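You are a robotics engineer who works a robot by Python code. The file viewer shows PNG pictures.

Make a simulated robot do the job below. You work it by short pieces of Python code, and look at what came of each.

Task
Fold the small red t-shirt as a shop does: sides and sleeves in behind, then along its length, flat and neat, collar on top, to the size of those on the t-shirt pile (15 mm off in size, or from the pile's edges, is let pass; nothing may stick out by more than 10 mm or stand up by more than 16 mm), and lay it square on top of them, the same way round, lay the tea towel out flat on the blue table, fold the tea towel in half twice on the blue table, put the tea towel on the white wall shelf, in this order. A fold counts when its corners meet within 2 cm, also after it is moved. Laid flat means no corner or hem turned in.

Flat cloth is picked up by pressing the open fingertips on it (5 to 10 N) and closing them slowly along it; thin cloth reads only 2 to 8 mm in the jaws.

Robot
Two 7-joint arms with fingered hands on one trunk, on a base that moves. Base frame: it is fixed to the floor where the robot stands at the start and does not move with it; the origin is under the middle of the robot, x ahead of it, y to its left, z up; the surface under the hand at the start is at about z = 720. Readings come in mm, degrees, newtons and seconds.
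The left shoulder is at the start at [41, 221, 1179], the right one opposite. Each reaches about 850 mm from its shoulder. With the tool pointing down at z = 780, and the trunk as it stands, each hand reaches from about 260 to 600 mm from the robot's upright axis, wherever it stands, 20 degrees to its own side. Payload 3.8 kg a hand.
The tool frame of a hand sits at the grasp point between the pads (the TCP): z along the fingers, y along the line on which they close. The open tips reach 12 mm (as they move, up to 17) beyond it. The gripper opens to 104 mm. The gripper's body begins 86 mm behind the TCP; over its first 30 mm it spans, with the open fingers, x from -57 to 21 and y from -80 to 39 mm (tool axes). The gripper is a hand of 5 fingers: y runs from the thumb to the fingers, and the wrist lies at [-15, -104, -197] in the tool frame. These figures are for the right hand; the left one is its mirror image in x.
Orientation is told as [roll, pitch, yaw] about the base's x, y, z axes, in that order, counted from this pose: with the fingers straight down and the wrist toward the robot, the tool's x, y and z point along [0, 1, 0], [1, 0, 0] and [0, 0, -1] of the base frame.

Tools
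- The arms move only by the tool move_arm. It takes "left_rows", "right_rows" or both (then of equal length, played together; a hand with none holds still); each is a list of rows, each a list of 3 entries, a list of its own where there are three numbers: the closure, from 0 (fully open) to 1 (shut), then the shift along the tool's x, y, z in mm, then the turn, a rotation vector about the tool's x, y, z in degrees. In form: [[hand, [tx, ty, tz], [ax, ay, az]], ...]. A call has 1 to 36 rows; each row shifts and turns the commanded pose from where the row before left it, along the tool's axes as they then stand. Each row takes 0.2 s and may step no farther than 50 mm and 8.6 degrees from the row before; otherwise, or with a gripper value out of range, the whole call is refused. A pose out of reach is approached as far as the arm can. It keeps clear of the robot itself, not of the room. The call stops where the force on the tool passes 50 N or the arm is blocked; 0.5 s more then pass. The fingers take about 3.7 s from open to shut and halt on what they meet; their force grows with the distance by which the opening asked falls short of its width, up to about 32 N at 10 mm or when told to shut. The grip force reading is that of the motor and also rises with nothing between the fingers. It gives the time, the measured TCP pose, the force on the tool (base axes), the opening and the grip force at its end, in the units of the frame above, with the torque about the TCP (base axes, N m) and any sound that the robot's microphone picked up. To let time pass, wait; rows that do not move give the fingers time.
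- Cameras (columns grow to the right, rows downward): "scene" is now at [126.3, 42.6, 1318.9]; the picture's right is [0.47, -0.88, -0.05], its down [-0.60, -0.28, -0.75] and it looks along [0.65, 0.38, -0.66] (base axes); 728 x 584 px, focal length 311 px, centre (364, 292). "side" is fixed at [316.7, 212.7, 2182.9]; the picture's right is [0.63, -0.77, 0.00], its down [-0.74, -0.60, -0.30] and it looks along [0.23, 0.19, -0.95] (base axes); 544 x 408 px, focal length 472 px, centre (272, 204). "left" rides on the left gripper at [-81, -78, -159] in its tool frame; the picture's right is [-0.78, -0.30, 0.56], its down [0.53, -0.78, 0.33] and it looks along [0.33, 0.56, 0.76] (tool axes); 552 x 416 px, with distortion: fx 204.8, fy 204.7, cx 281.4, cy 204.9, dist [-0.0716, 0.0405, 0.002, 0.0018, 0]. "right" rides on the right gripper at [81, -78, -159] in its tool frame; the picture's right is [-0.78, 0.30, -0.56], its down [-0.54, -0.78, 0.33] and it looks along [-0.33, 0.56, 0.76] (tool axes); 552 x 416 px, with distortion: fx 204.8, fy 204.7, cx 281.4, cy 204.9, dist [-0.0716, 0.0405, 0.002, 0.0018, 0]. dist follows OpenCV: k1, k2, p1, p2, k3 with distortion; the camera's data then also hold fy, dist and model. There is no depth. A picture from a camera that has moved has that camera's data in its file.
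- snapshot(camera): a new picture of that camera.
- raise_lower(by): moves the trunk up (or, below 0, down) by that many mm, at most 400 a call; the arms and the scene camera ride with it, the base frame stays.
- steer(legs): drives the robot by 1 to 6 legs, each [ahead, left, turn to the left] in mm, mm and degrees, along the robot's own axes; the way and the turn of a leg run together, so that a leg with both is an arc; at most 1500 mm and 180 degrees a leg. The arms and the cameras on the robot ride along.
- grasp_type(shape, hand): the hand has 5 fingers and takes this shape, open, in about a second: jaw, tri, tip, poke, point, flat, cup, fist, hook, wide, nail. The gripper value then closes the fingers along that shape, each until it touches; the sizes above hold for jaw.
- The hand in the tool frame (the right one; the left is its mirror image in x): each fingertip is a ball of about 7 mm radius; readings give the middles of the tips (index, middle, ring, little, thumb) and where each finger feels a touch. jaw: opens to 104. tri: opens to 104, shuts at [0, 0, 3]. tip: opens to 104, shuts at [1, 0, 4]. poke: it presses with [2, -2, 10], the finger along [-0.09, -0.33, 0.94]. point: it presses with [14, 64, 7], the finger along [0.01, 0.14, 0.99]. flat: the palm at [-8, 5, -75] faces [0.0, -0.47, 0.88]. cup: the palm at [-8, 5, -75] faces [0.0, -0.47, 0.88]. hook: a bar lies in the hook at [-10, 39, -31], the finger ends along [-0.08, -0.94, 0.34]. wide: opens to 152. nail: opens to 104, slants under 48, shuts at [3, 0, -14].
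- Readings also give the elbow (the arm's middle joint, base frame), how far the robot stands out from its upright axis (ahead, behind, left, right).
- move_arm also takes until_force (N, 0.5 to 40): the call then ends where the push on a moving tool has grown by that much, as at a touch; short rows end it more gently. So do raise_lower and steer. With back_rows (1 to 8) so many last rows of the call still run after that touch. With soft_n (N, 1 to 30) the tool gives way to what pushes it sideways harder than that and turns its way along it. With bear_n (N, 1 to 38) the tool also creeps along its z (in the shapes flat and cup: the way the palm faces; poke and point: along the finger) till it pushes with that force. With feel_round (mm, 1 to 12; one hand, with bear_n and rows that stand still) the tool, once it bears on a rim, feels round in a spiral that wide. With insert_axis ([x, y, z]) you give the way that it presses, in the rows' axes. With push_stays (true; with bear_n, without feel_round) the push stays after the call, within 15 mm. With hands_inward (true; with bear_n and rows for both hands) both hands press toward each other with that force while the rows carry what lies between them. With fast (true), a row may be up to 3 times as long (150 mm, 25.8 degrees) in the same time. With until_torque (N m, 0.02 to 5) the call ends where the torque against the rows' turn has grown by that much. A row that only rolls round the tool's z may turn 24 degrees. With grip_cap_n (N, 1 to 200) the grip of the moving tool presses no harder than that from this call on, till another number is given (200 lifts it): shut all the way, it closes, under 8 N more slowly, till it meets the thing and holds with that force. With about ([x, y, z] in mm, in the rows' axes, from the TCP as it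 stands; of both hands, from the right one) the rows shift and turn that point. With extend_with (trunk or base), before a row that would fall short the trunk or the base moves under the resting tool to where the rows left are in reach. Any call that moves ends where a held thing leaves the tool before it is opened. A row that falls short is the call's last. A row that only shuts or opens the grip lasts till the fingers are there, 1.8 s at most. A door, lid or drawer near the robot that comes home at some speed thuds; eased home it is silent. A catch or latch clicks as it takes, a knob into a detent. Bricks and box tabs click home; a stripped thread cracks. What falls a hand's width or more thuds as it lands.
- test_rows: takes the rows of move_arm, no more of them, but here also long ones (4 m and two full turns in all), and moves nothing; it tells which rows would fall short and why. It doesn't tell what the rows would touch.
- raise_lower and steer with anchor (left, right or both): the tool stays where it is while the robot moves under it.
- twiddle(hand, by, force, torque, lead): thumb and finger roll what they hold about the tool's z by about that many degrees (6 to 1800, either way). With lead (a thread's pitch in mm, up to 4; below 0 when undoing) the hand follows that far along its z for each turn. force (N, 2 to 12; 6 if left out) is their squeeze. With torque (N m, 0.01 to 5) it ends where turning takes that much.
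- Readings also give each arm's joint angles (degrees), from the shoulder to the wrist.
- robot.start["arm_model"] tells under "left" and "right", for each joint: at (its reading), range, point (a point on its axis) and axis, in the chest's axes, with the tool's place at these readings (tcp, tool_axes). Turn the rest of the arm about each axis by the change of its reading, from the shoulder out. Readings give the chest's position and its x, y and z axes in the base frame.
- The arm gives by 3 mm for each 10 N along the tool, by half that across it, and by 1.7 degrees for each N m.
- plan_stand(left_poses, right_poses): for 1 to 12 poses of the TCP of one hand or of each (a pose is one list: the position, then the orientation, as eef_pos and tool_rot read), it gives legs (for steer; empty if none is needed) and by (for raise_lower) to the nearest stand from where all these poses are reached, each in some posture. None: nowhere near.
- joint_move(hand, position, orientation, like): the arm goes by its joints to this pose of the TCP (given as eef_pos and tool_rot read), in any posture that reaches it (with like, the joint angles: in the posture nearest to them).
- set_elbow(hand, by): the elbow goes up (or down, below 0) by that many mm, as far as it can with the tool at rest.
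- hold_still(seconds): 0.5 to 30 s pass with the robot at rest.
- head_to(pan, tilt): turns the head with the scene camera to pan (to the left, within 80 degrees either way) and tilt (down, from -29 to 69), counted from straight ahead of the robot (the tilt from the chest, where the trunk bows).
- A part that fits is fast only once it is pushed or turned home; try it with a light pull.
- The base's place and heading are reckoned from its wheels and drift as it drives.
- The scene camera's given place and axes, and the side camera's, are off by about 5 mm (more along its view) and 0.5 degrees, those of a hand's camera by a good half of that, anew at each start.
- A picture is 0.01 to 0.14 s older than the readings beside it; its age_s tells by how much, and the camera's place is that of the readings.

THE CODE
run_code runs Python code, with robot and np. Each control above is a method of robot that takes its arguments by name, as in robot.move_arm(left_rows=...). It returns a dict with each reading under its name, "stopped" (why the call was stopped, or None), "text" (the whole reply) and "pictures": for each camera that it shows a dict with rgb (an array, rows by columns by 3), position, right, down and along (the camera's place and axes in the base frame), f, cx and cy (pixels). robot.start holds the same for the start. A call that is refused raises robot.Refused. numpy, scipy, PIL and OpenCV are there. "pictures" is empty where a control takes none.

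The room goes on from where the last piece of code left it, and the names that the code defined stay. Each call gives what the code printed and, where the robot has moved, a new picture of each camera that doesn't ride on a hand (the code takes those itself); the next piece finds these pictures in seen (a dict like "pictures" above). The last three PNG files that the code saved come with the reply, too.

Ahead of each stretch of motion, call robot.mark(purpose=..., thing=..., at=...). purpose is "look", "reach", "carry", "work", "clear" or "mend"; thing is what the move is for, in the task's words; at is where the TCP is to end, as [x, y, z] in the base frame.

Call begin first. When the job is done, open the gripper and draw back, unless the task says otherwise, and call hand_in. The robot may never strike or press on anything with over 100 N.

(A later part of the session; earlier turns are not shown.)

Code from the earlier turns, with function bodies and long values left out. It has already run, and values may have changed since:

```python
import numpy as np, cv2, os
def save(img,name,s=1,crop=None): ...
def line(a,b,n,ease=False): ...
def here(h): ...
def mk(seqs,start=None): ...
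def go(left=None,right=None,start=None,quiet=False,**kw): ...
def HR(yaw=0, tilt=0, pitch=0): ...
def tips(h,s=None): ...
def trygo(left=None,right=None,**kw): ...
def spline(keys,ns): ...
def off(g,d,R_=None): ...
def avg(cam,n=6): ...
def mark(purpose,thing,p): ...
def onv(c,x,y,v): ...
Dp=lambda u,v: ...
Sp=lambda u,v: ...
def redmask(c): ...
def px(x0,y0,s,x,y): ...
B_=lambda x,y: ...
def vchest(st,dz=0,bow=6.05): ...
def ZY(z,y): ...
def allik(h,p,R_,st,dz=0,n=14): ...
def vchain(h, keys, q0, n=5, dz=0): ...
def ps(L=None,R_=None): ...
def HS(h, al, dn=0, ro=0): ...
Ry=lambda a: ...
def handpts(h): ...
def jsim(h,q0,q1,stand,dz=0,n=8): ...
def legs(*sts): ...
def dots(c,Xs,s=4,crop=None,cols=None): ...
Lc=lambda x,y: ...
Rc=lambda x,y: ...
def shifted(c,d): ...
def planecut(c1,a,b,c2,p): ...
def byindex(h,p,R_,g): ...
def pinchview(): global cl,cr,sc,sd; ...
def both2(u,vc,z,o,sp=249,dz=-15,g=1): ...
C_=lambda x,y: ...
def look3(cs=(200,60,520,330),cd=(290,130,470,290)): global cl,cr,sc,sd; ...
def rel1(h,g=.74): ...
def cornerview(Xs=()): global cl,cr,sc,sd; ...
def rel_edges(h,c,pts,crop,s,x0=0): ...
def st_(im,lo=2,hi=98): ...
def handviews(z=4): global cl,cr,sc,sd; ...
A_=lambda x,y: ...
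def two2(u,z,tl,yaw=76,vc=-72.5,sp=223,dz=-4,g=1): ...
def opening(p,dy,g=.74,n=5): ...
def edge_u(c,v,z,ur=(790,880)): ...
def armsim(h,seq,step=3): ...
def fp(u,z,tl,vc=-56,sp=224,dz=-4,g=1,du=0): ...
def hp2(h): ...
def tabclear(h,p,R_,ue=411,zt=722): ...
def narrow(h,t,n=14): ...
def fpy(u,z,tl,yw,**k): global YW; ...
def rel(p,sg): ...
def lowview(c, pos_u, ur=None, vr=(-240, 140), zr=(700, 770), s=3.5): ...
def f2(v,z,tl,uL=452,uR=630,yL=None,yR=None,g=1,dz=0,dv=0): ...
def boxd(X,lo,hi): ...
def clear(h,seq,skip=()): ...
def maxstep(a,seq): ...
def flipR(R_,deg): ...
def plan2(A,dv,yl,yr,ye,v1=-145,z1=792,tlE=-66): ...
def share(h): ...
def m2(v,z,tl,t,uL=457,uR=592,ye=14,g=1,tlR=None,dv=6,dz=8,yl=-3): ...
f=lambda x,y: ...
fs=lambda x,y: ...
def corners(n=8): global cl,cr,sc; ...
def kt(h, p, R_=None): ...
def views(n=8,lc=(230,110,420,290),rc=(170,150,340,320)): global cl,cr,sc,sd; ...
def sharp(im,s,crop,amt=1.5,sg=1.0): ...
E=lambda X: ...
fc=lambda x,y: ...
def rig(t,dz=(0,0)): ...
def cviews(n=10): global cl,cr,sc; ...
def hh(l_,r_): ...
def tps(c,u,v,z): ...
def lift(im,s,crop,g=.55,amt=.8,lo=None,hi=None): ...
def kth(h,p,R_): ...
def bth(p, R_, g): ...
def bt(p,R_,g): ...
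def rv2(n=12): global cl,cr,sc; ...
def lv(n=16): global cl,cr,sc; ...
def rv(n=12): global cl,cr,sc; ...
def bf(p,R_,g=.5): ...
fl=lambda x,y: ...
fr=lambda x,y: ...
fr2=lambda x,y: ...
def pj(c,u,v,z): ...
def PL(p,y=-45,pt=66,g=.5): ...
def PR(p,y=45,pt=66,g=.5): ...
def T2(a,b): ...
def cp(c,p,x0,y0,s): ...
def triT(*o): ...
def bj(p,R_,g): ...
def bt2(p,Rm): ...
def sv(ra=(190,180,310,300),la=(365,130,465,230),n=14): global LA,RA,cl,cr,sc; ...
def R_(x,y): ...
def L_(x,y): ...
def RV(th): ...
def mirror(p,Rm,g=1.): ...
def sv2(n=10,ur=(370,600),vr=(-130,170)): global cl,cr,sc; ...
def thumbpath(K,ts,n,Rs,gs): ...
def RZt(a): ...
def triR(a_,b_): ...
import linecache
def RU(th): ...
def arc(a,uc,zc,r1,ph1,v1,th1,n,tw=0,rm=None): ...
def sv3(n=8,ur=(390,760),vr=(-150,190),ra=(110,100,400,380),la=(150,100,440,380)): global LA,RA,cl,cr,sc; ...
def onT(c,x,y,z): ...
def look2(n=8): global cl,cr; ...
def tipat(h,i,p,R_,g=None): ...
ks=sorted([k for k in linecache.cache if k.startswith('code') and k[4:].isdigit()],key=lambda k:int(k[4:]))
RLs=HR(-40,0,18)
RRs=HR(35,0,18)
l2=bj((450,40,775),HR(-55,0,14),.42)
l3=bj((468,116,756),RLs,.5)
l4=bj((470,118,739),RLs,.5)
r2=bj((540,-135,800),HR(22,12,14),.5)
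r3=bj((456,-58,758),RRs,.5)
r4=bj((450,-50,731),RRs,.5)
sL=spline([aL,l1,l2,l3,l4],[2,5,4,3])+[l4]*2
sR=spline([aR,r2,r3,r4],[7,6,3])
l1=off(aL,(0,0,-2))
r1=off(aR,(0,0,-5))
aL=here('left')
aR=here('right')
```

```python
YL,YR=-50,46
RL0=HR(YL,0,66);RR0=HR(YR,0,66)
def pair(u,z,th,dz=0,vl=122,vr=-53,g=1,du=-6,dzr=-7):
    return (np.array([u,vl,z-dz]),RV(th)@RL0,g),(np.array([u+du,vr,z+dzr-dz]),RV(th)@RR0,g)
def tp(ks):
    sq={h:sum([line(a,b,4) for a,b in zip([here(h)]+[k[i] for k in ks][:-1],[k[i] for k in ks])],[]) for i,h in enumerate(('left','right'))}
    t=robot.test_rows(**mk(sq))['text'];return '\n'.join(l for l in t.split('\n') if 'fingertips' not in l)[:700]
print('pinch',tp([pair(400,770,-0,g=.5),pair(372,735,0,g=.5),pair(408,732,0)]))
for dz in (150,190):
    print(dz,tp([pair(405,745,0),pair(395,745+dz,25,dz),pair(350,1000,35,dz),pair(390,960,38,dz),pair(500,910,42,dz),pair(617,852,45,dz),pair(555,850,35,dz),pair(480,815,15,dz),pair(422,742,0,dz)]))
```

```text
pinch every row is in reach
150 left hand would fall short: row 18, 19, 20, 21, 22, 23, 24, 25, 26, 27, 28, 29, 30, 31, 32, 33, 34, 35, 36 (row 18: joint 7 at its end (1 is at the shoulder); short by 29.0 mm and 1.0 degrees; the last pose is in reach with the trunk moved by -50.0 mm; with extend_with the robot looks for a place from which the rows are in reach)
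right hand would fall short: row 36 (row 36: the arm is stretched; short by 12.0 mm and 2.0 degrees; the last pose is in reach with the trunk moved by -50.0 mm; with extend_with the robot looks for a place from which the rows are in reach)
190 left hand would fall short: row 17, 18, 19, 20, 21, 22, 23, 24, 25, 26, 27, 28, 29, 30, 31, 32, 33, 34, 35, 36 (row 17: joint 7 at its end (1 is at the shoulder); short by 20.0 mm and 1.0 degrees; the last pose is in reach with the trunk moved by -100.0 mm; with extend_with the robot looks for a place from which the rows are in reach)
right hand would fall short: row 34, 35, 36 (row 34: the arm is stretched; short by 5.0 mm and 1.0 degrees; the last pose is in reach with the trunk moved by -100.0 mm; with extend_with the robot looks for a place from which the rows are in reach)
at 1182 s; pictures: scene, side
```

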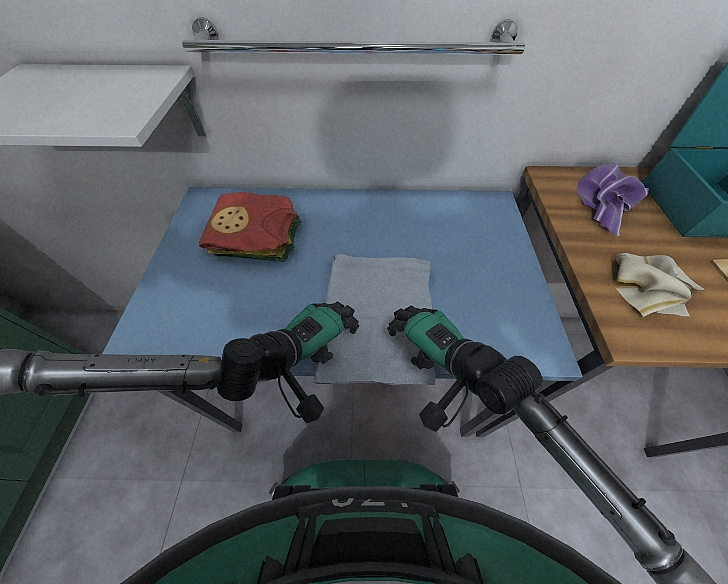

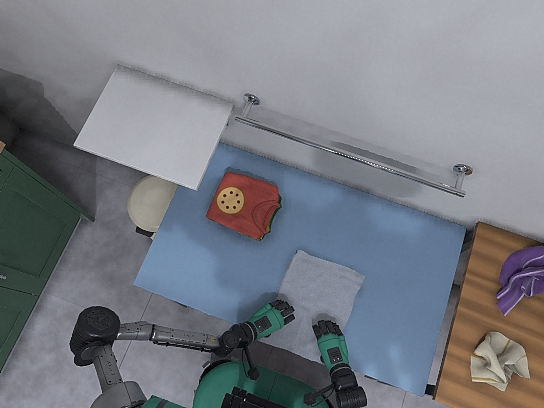

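```python
aL=here('left');aR=here('right')
tl=tips('left')[4];tr=tips('right')[4]
KL=[aL,bj(tl+[-2,0,22],HR(-41,0,22),.5),bj((392,135,760),HR(-46,0,40),.5),bj((362,148,725),HR(-49,0,58),.5),bj((368,142,696),RL0,.5),bj((392,128,692),RL0,.5)]
KR=[aR,bj(tr+[-2,0,22],HR(36,0,22),.5),bj((384,-66,752),HR(41,0,40),.5),bj((354,-80,716),HR(45,0,58),.5),bj((360,-74,686),RR0,.5),bj((385,-60,682),RR0,.5)]
ns=[3,4,4,3,3]
sL=spline(KL,ns);sR=spline(KR,ns)
print(maxstep(aL,sL),maxstep(aR,sR))
mark('reach','tea towel',sL[-1][0])
trygo(sL,sR)
print(tips('left').round(1),tips('right').round(1))
sv2(8,(350,600),(-130,190))
```

```text
(np.float64(19.3), np.float64(4.7)) (np.float64(17.8), np.float64(4.7))
t 1185.5 stopped None
  left T [398.5 119.7 721. ] rpyT [  0.2 -65.9 -50.1] F [ 0.9 -2.2  1.1] w 52.3 gf 0.0 q [  33.   47. -104.   84. -125.  -70.  163.] elb [213. 466. 985.]
  right T [392.7 -51.5 711.8] rpyT [ -0.2 -66.3  46.3] F [-0.7  0.4  0.4] w 52.3 gf 0.1 q [-11.  40. -42.  82.  13.  60.   6.] elb [  80. -344.  951.]
[[405.5 102.3 749.6]
 [417.9 113.6 749.4]
 [428.7 127.  752.2]
 [432.9 143.9 758.2]
 [391.4 128.3 689.2]] [[400.4 -35.  740. ]
 [411.1 -47.1 740.2]
 [421.8 -61.6 742.3]
 [425.8 -79.  749.4]
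 [385.1 -58.6 679.6]]
at 1185 s; pictures: scene, side, a.png, b.png, c.png
```

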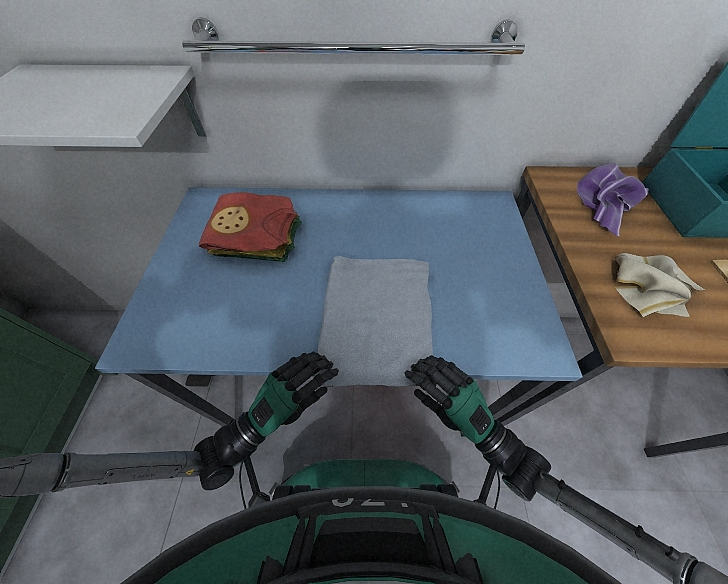

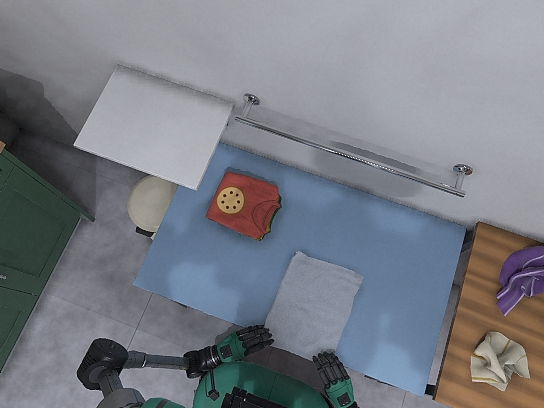

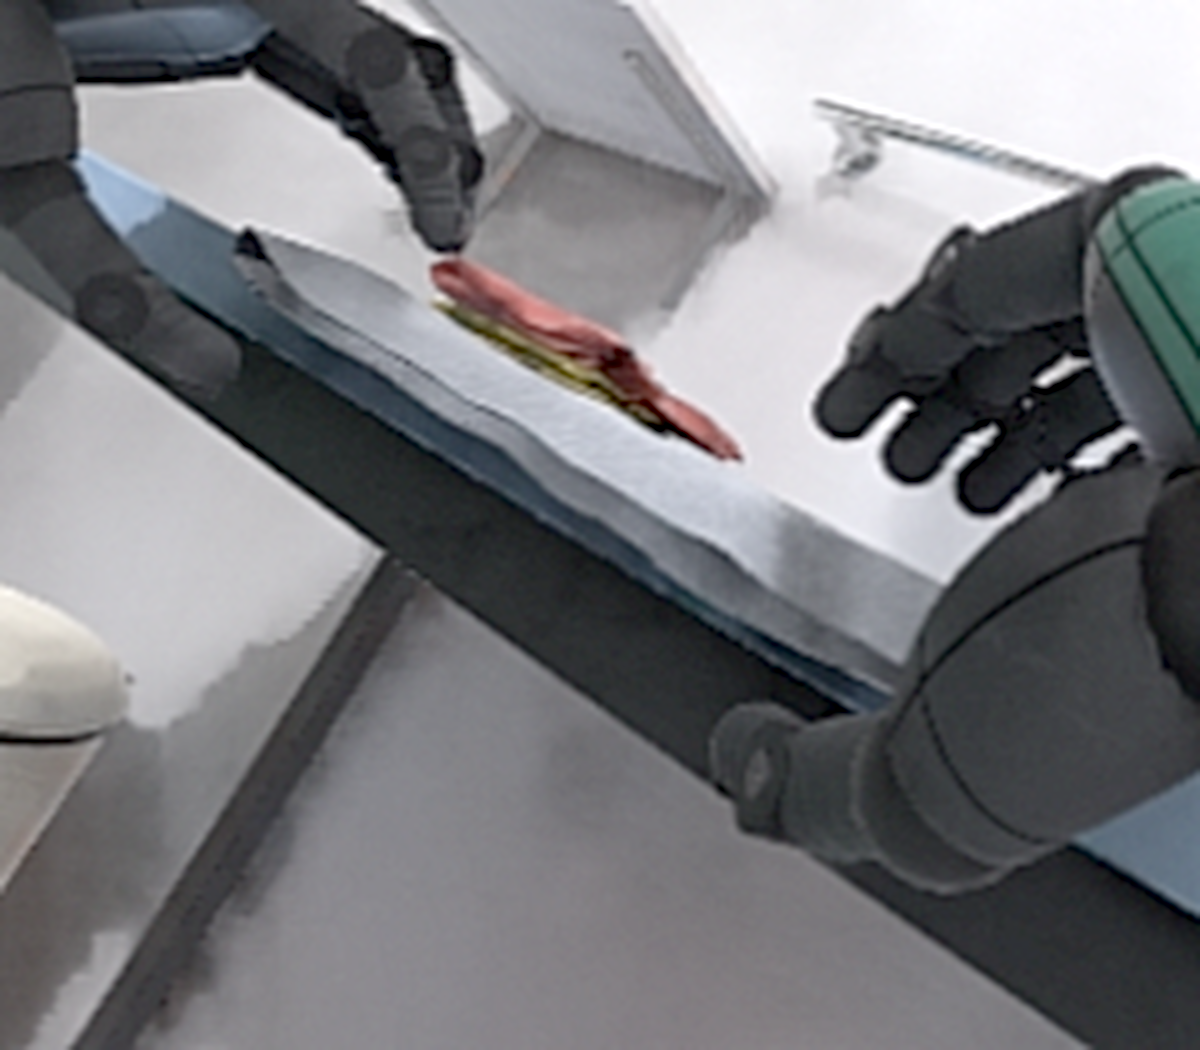

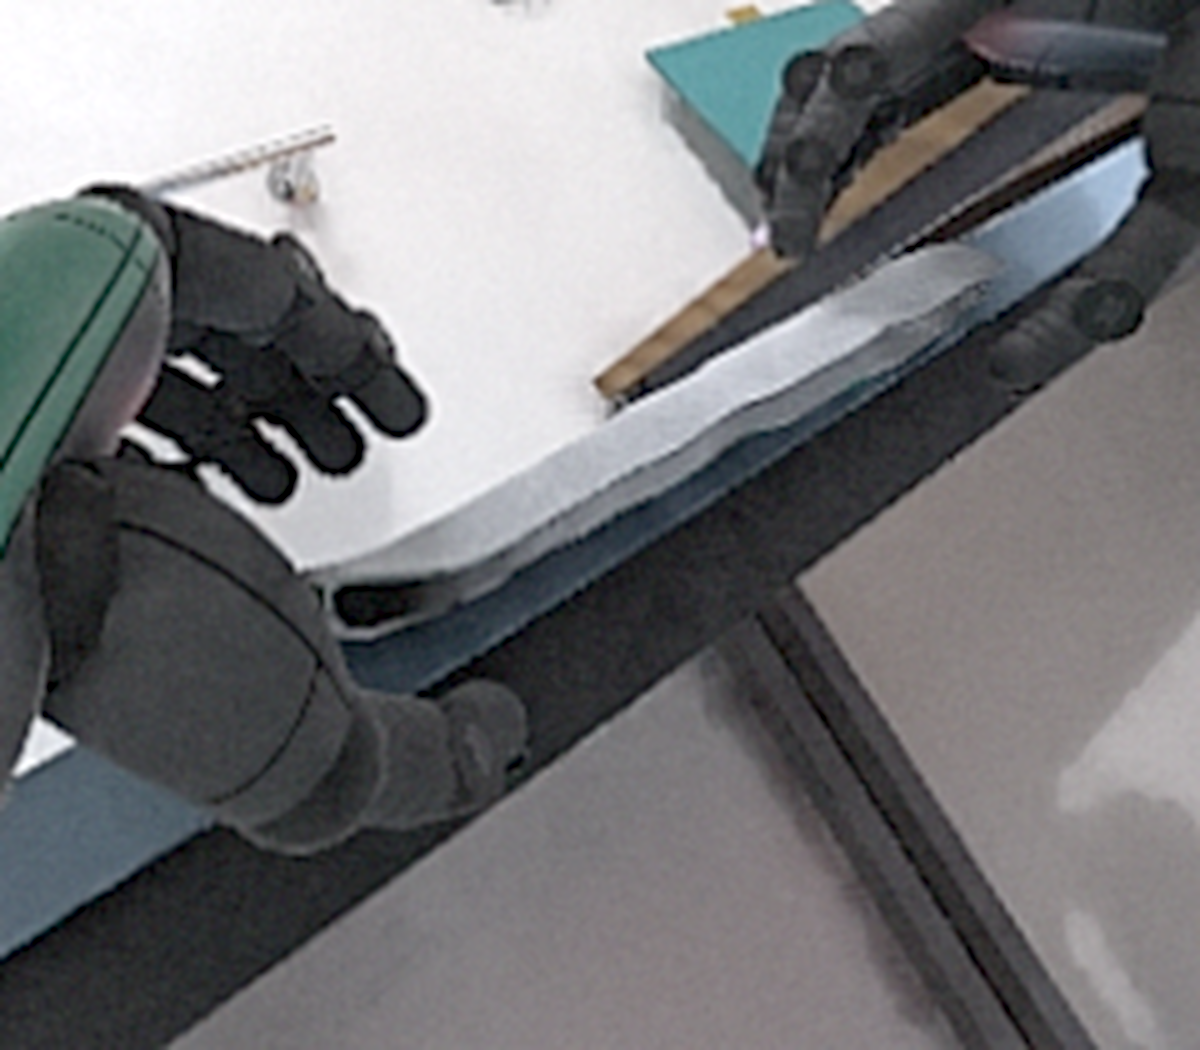

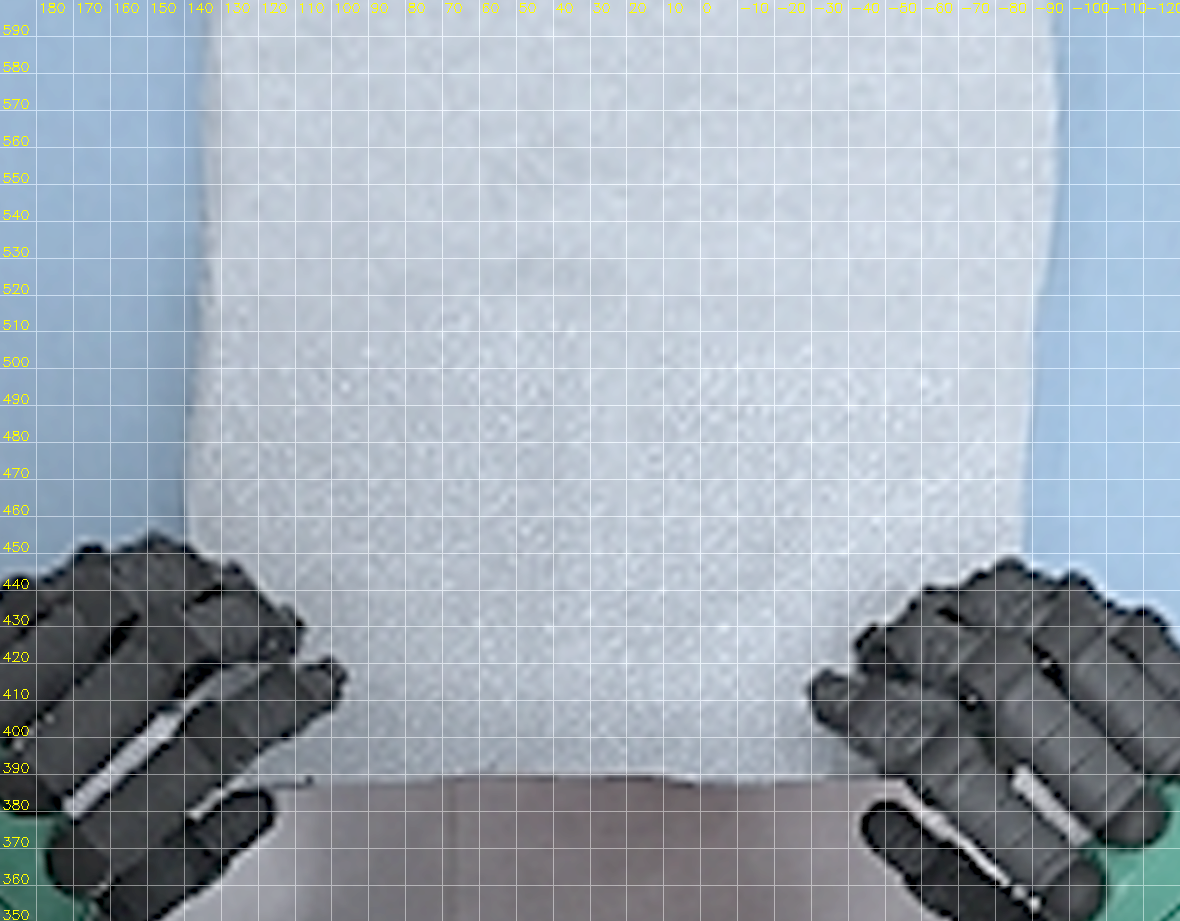

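```python
def tp(ks,n=4):
    sq={h:sum([line(a,b,n) for a,b in zip([here(h)]+[k[i] for k in ks][:-1],[k[i] for k in ks])],[]) for i,h in enumerate(('left','right'))}
    t=robot.test_rows(**mk(sq))['text'];return '\n'.join(l for l in t.split('\n') if 'fingertips' not in l)[:520]
print('A',tp([pair(408,732,0),pair(405,760,10),pair(400,810,30)]))
for dz in (90,190):
    print('B',dz,tp([pair(408,732,0),pair(403,765,12),pair(350,1000,35,dz),pair(388,1000,35,dz)]))
print('C',tp([pair(408,732,0),pair(403,765,12),pair(350,1000,35,190),pair(388,810,35),pair(500,860,42),pair(617,852,45),pair(555,850,35),pair(480,815,15),pair(422,742,0)]))
print('D',tp([pair(408,732,0),pair(403,765,12),pair(350,1000,35,90),pair(390,960,38,90),pair(500,910,42,90),pair(617,852,45,90),pair(555,850,35,90),pair(480,815,15,90),pair(422,742,0,90)]))
```

```text
A every row is in reach
B 90 left hand would fall short: row 12 (row 12: joint 4 at its end (1 is at the shoulder); short by 9.0 mm and 1.0 degrees; another posture of the arm reaches the last pose; with extend_with the robot looks for a place from which the rows are in reach)
right hand would fall short: row 12 (row 12: joint 4 at its end (1 is at the shoulder); short by 13.0 mm and 2.0 degrees; another posture of the arm reaches the last pose; with extend_with the robot looks for a place from which the rows are in reach)
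B 190 every row is in reach
C left hand would fall short: row 20, 21 (row 20: joint 7 at its end (1 is at the shoulder); short by 31.0 mm and 2.0 degrees; another posture of the arm reaches the last pose; with extend_with the robot looks for a place from which the rows are in reach)
D left hand would fall short: row 12, 19, 20, 21, 22, 23, 24, 35, 36 (row 12: joint 4 at its end (1 is at the shoulder); short by 9.0 mm and 1.0 degrees; another posture of the arm reaches the last pose; with extend_with the robot looks for a place from which the rows are in reach)
right hand would fall short: row 12 (row 12: joint 4 at its end (1 is at the shoulder); short by 13.0 mm and 2.0 degrees; another posture of the arm reaches the last pose; with extend_with the robot looks for a place from which the rows ar
at 1185 s; pictures: scene, side
```

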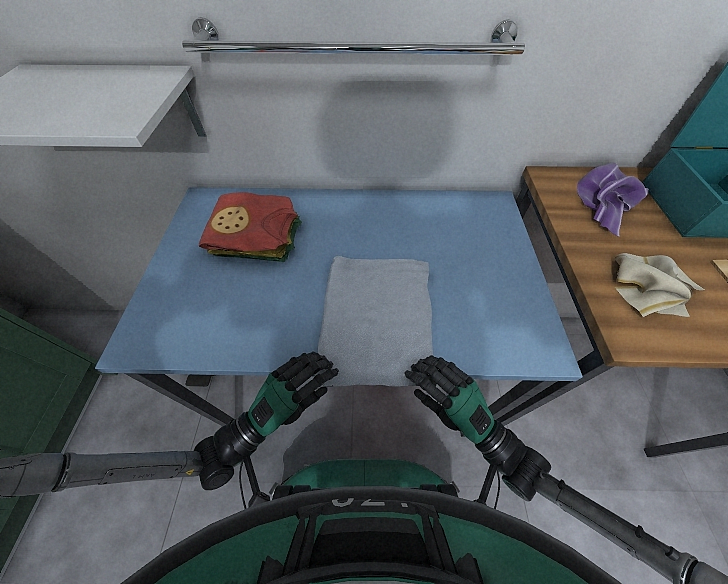

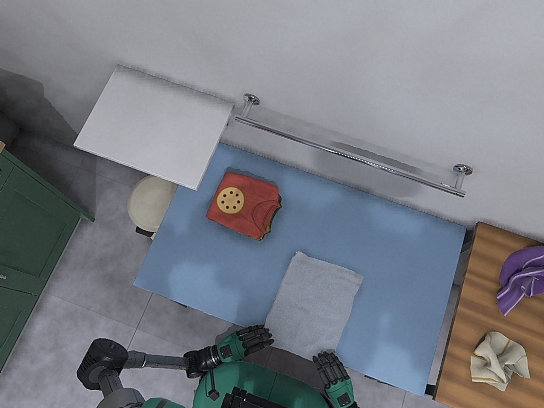

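```python
def pairL(u,z,th,tw=0,dz=0): return (np.array([u,122,z-dz]),RU(tw)@RV(th)@RL0,1)
def tl_(ks,n=4):
    sq={'left':sum([line(a,b,n) for a,b in zip([here('left')]+ks[:-1],ks)],[])}
    t=robot.test_rows(**mk(sq))['text'];return '\n'.join(l for l in t.split('\n') if 'fingertips' not in l)[:170]
for th in ((35,42,45,35,15),(45,55,60,50,25),(50,62,65,55,30),(25,28,30,22,10),(15,20,22,15,8)):
  for tw in (0,10):
    print(th,tw,tl_([pairL(408,732,0),pairL(403,765,12),pairL(350,1000,th[0],tw,190),pairL(388,810,th[0],tw),pairL(500,860,th[1],tw),pairL(617,852,th[2],tw),pairL(555,850,th[3],tw),pairL(480,815,th[4],tw/2),pairL(422,742,0)]))
```

```text
(35, 42, 45, 35, 15) 0 left hand would fall short: row 20, 21 (row 20: joint 7 at its end (1 is at the shoulder); short by 31.0 mm and 2.0 degrees; another posture of the arm reaches the last p
(35, 42, 45, 35, 15) 10 every row is in reach
(45, 55, 60, 50, 25) 0 every row is in reach
(45, 55, 60, 50, 25) 10 every row is in reach
(50, 62, 65, 55, 30) 0 every row is in reach
(50, 62, 65, 55, 30) 10 every row is in reach
(25, 28, 30, 22, 10) 0 left hand would fall short: row 20, 21, 22, 23, 24, 36 (row 20: joint 7 at its end (1 is at the shoulder); short by 11.0 mm and 1.0 degrees; another posture of the arm re
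(25, 28, 30, 22, 10) 10 every row is in reach
(15, 20, 22, 15, 8) 0 left hand would fall short: row 21, 22, 23, 24 (row 21: joint 3, 7 at its end (1 is at the shoulder); short by 12.0 mm and 1.0 degrees; another posture of the arm reaches
(15, 20, 22, 15, 8) 10 left hand would fall short: row 24 (row 24: joint 7 at its end (1 is at the shoulder); short by 28.0 mm and 1.0 degrees; another posture of the arm reaches the last pose;
at 1185 s; pictures: scene, side
```

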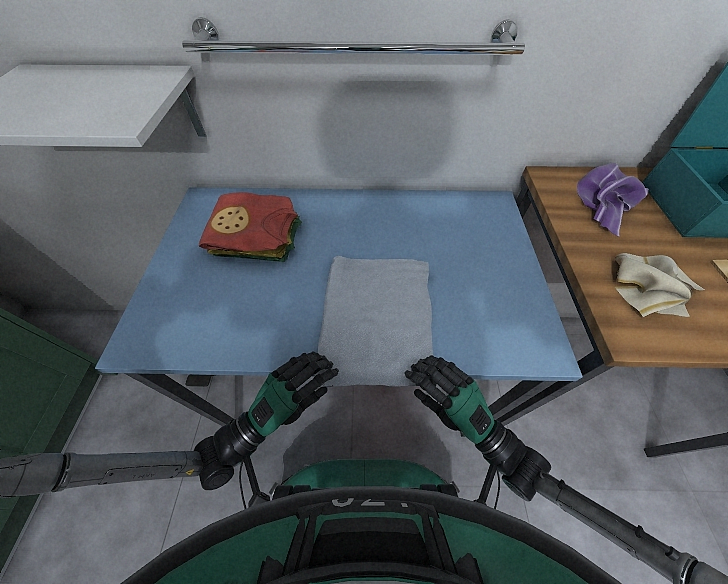

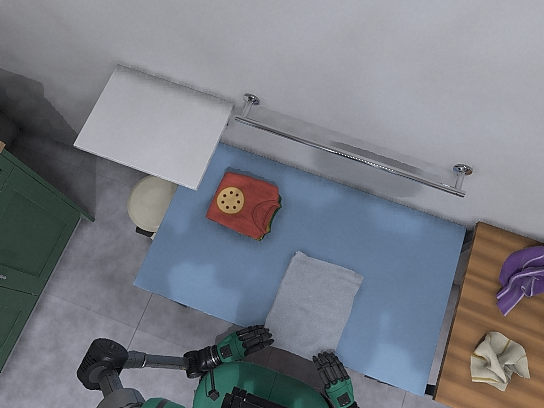

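```python
cr=avg('right',24);cl=avg('left',24)
Rr=lambda x,y:(cr,*px(110,130,5,x,y));Ll=lambda x,y:(cl,*px(200,130,5,x,y))
print('fold top',triT(Rr(247,230),Ll(330,590)),'fold bot',triT(Rr(238,262),Ll(335,636)))
print('Lthumb',triT(Rr(207,362),Ll(487,720)),'Rthumb',triT(Rr(752,745),Ll(1018,360)))
for v in (-60,-70,-83): print(v,'B',onv(cl,*px(200,130,5,1003,272),v).round(),'A',onv(cl,*px(200,130,5,975,305),v).round())
save(lift(cl['rgb'],14,(360,160,440,225),.6,.8),'a.png')
save(lift(cr['rgb'],10,(220,220,330,310),.6,.8),'b.png')
```

```text
fold top (array([385.8, 142.4, 717.7]), [6.7, 6.7]) fold bot (array([390.4, 143.7, 710. ]), [7.6, 7.6])
Lthumb (array([389.9, 126.8, 684.4]), [7.9, 7.9]) Rthumb (array([389.2, -56.4, 683.4]), [7.0, 7.0])
-60 B [381. -60. 712.] A [393. -60. 708.]
-70 B [387. -70. 712.] A [400. -70. 708.]
-83 B [395. -83. 712.] A [408. -83. 708.]
at 1185 s; pictures: a.png, b.png
```

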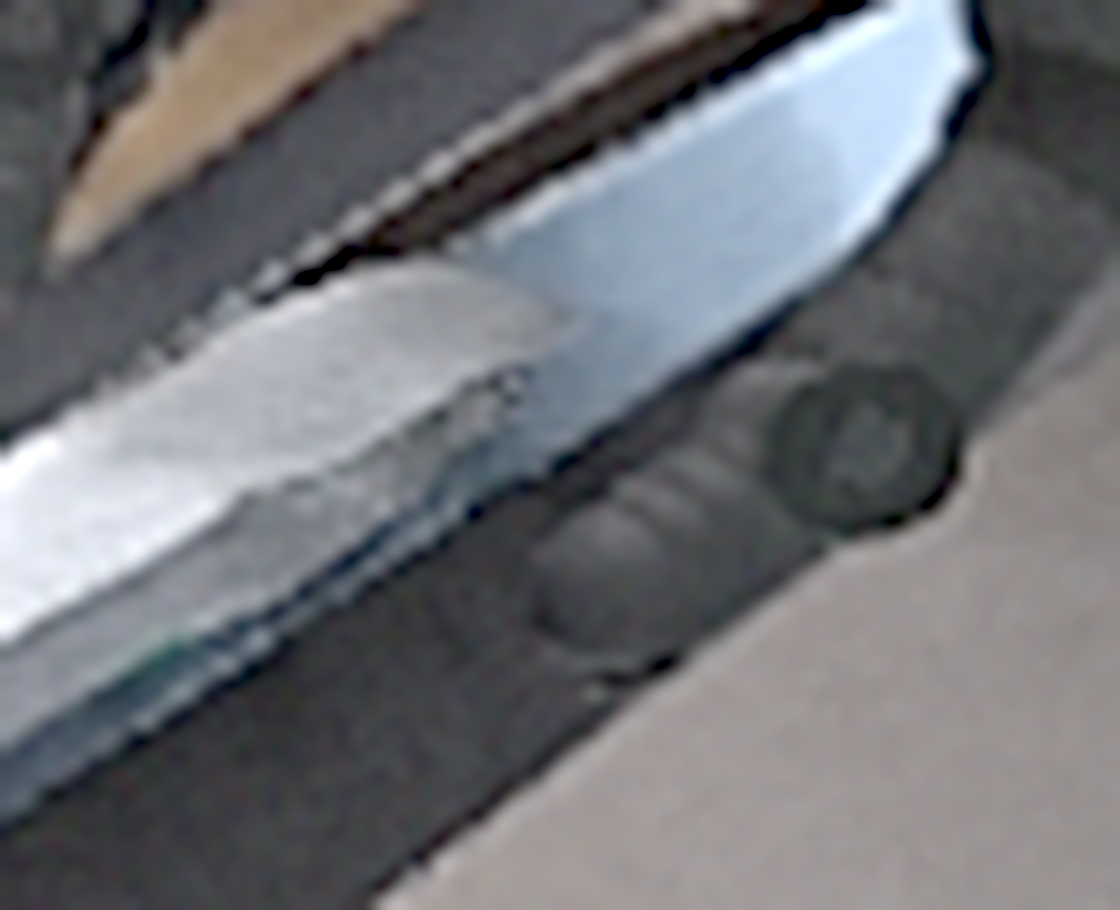

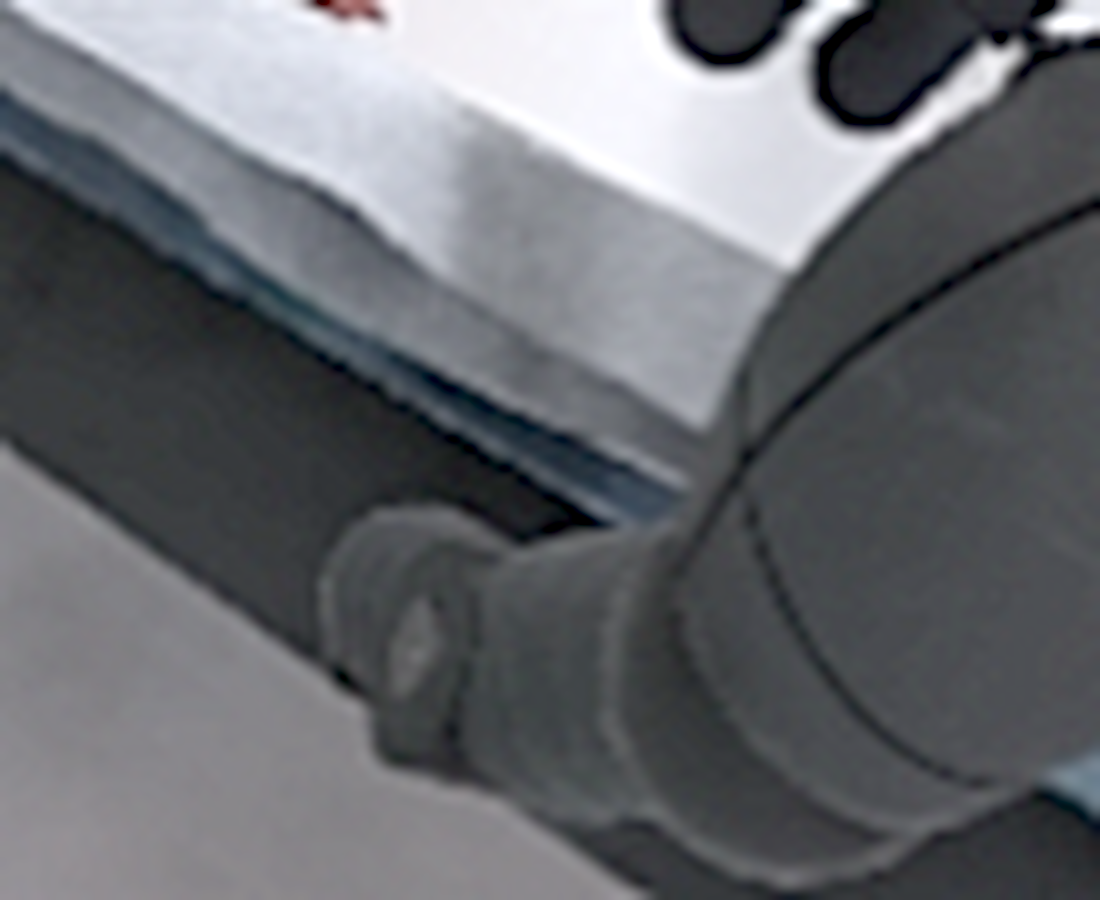

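```python
ts=[0,.25,.5,.75,1]
sR=thumbpath([(385,-59.5,682),(395.5,-59,684),(396.8,-59,695),(395.5,-59,707),(394,-59,717)],ts,10,RR0,([0,.25,1],[.5,.5,.8]))
sL=thumbpath([(392,128,692),(403,123.5,694),(404.8,123,704),(403,123,716),(401.5,123,726)],ts,10,RL0,([0,.25,1],[.5,.5,.8]))
print(maxstep(here('left'),sL),maxstep(here('right'),sR),[p[2] for p in sL])
trygo(sL,sR,until_force=5)
print(tips('left').round(1),tips('right').round(1))
sv2(10,(350,600),(-130,190))
```

```text
(np.float64(6.8), np.float64(0.1)) (np.float64(5.3), np.float64(0.3)) [0.5, 0.5, 0.52, 0.56, 0.6, 0.64, 0.68, 0.72, 0.76, 0.8]
t 1188.1 stopped None
  left T [404.1 119.5 742.8] rpyT [ -0.5 -66.2 -49.4] F [ 1.  -2.7  0.7] w 22.2 gf 0.1 q [  34.   50. -104.   90. -124.  -68.  163.] elb [213. 478. 998.]
  right T [397.7 -56.1 734. ] rpyT [ -0.2 -65.6  46.2] F [-0.2  0.1  0.1] w 21.8 gf 0.1 q [-13.  43. -40.  89.  15.  56.   6.] elb [  75. -360.  964.]
[[406.5 106.5 758.2]
 [419.8 118.7 757.8]
 [428.3 132.4 757.3]
 [434.6 150.2 763.1]
 [400.7 123.5 727.1]] [[401.3 -43.8 748.2]
 [414.3 -55.  750.5]
 [422.  -69.9 750. ]
 [426.8 -87.6 757.1]
 [394.3 -59.  716.3]]
at 1188 s; pictures: scene, side, a.png, b.png, c.png
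```

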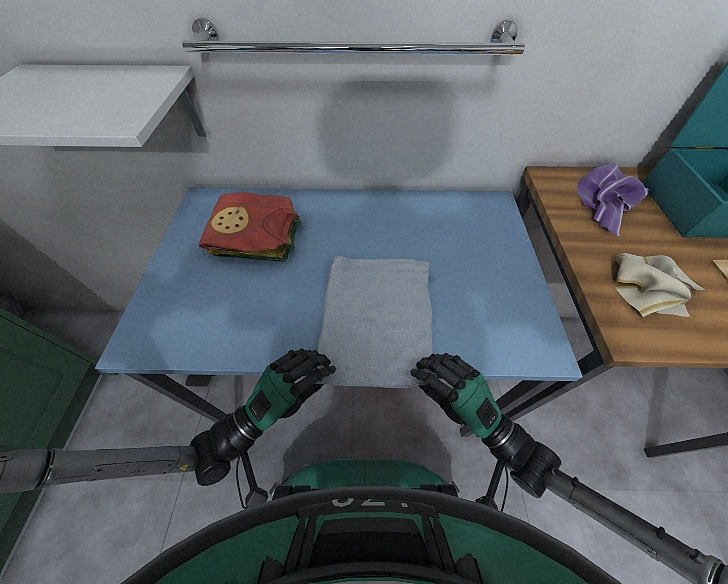

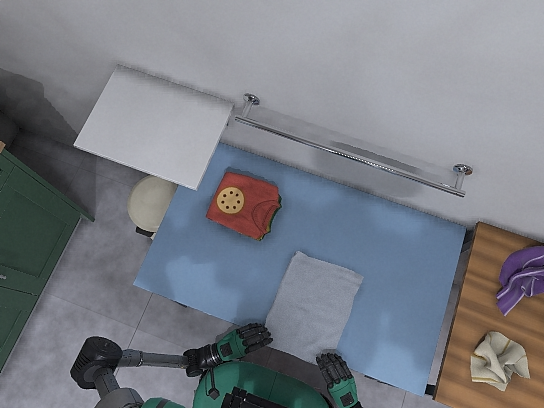

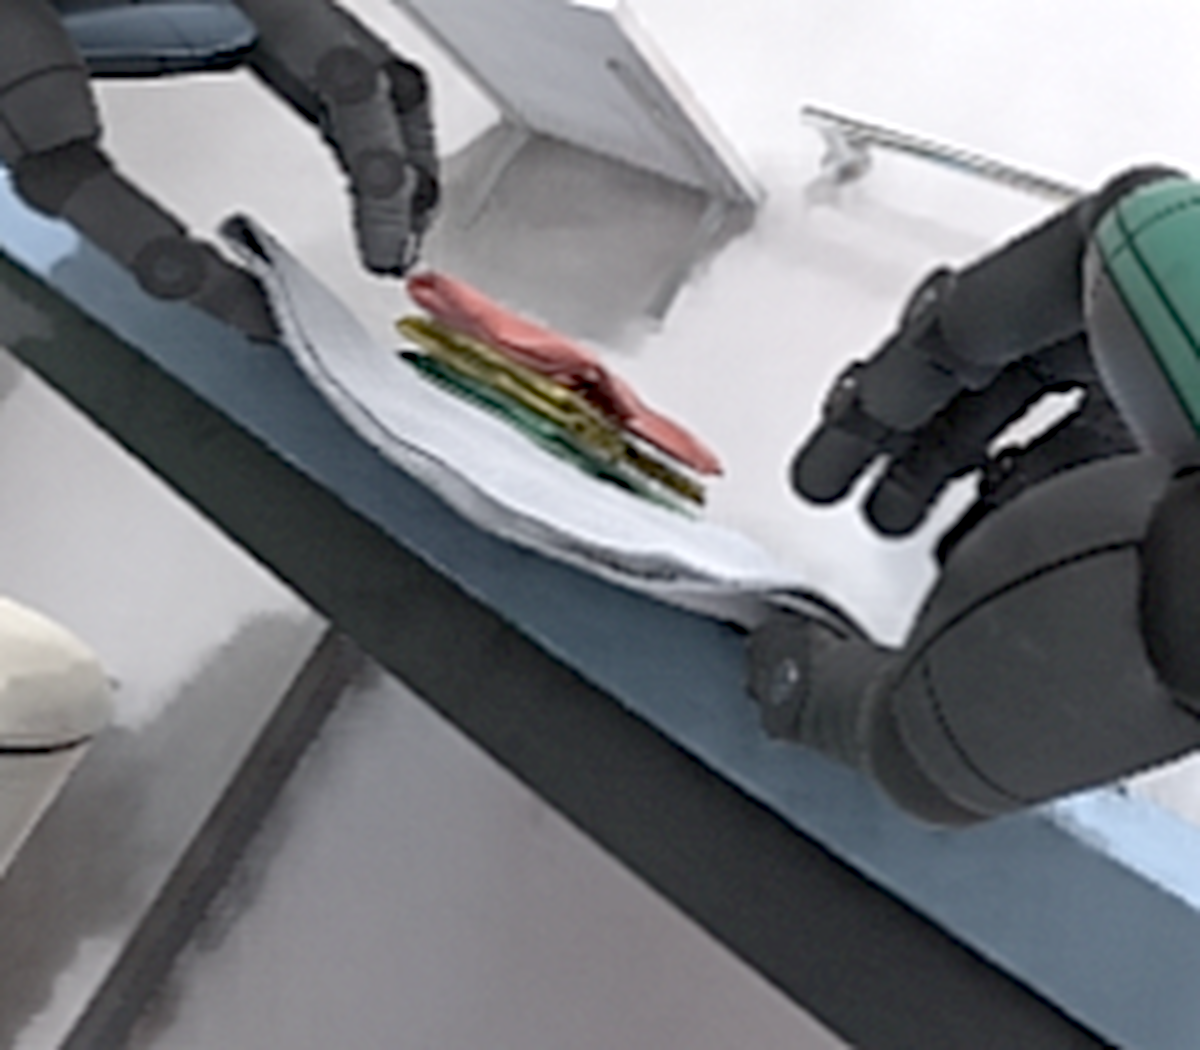

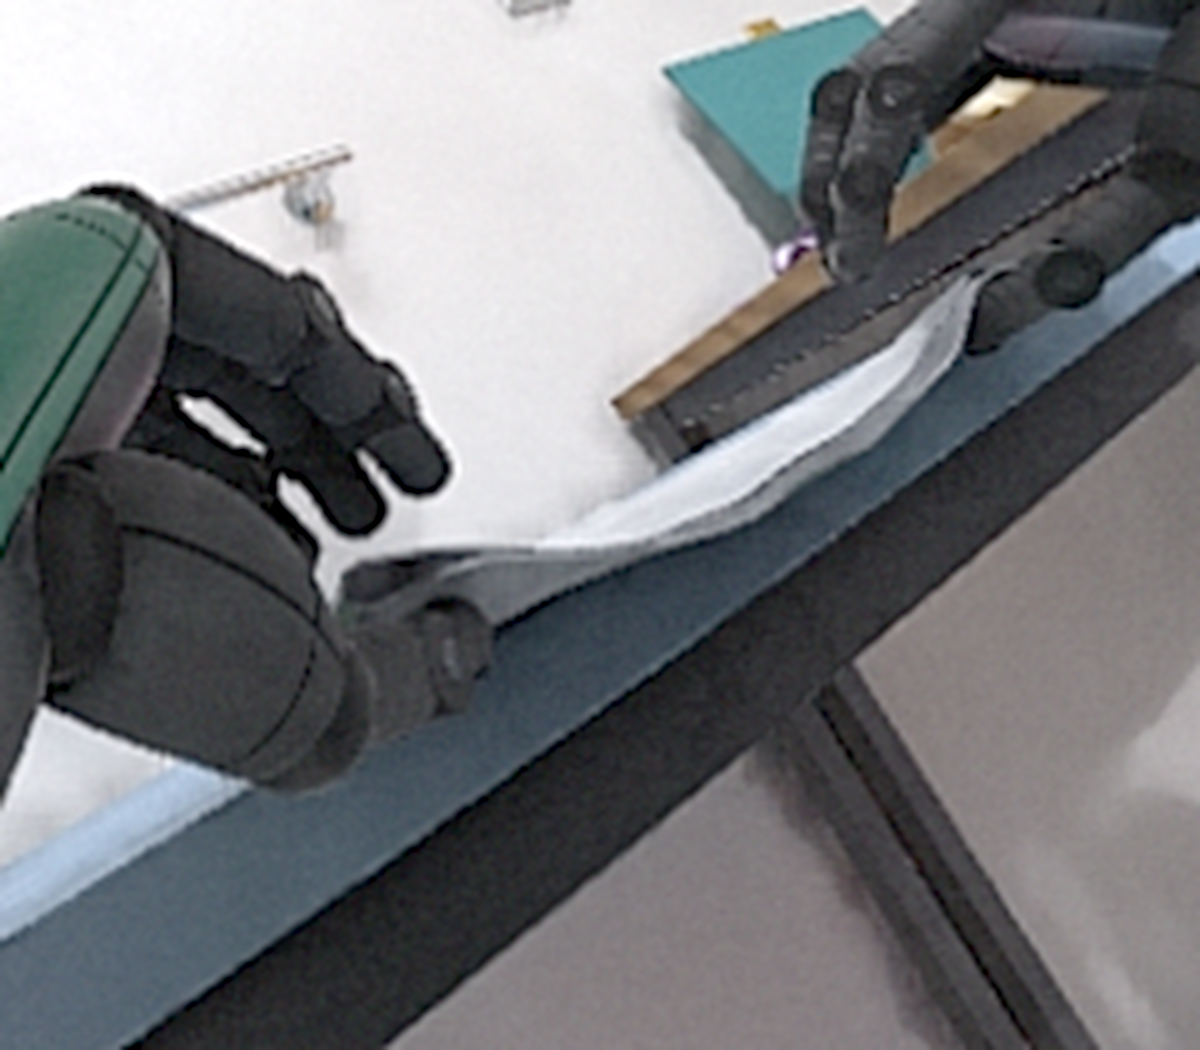

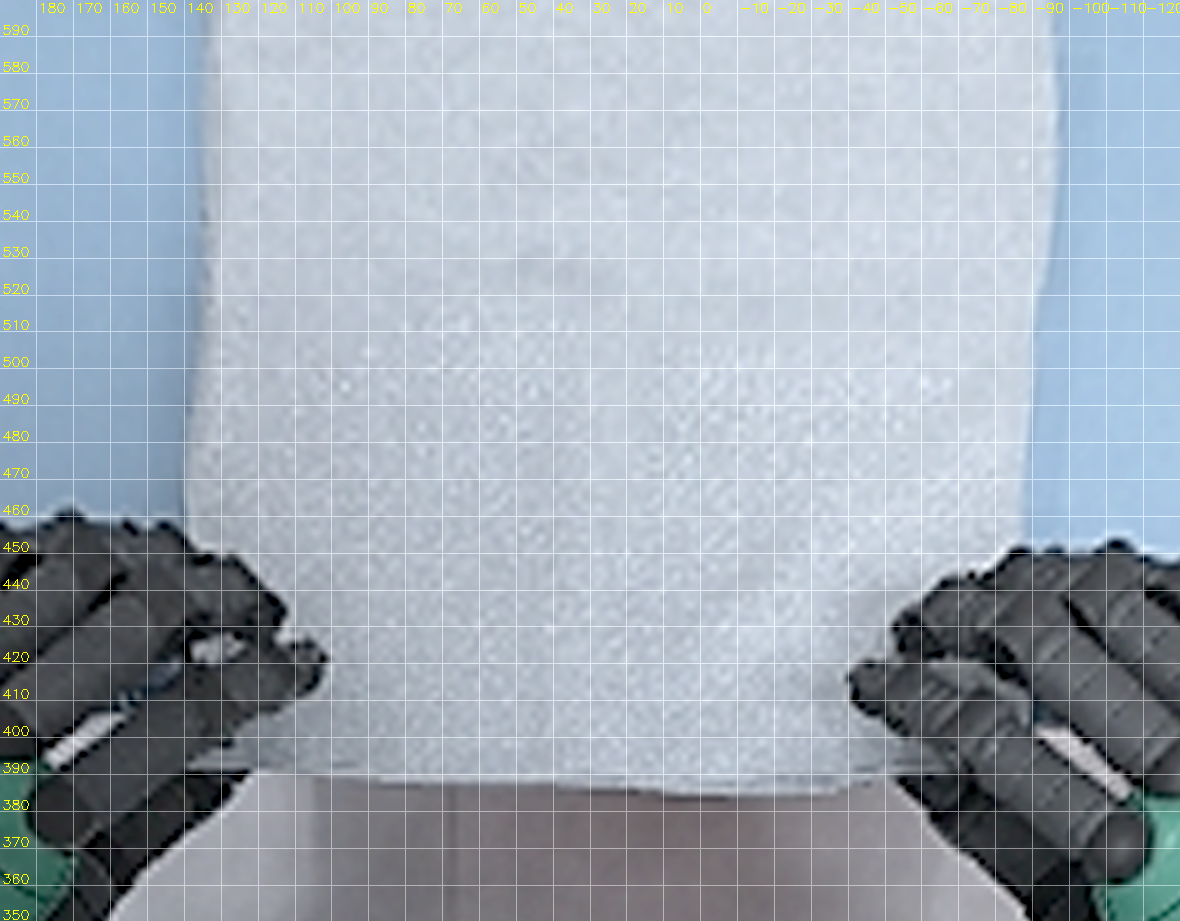

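```python
aL=here('left');aR=here('right')
def closeseq(a,n=6,m=4):
    y=a[1][:,1];w0=104*(1-a[2]);o=[]
    for i in range(1,n+1):
        t=i/n;o.append((a[0]-y*(w0-3)/2*t,a[1],round(a[2]+(1-a[2])*t,3)))
    return o+[o[-1]]*m
go(closeseq(aL),closeseq(aR),grip_cap_n=4)
print(tips('left').round(1),tips('right').round(1))
sv2(8,(350,600),(-130,190))
```

```text
t 1190.5 stopped None
  left T [402.  122.3 735.3] rpyT [ -0.3 -66.2 -49.6] F [ 1.  -2.2  2.3] w 0.0 gf 4.1 q [  34.   50. -104.   88. -124.  -69.  163.] elb [213. 475. 994.]
  right T [394.4 -58.4 725.9] rpyT [ -0.1 -65.7  46.2] F [-0.1  0.6  0.5] w 0.0 gf 4.4 q [-13.  43. -41.  87.  14.  57.   6.] elb [  76. -357.  961.]
[[401.4 113.1 738.3]
 [414.3 124.9 736.1]
 [423.5 140.2 735.8]
 [428.5 158.  742.2]
 [402.7 122.2 726.4]] [[394.  -50.9 725.7]
 [405.2 -62.6 725.9]
 [415.2 -77.2 725.2]
 [418.8 -96.2 733. ]
 [394.8 -59.5 713.9]]
at 1191 s; pictures: scene, side, a.png, b.png, c.png
```

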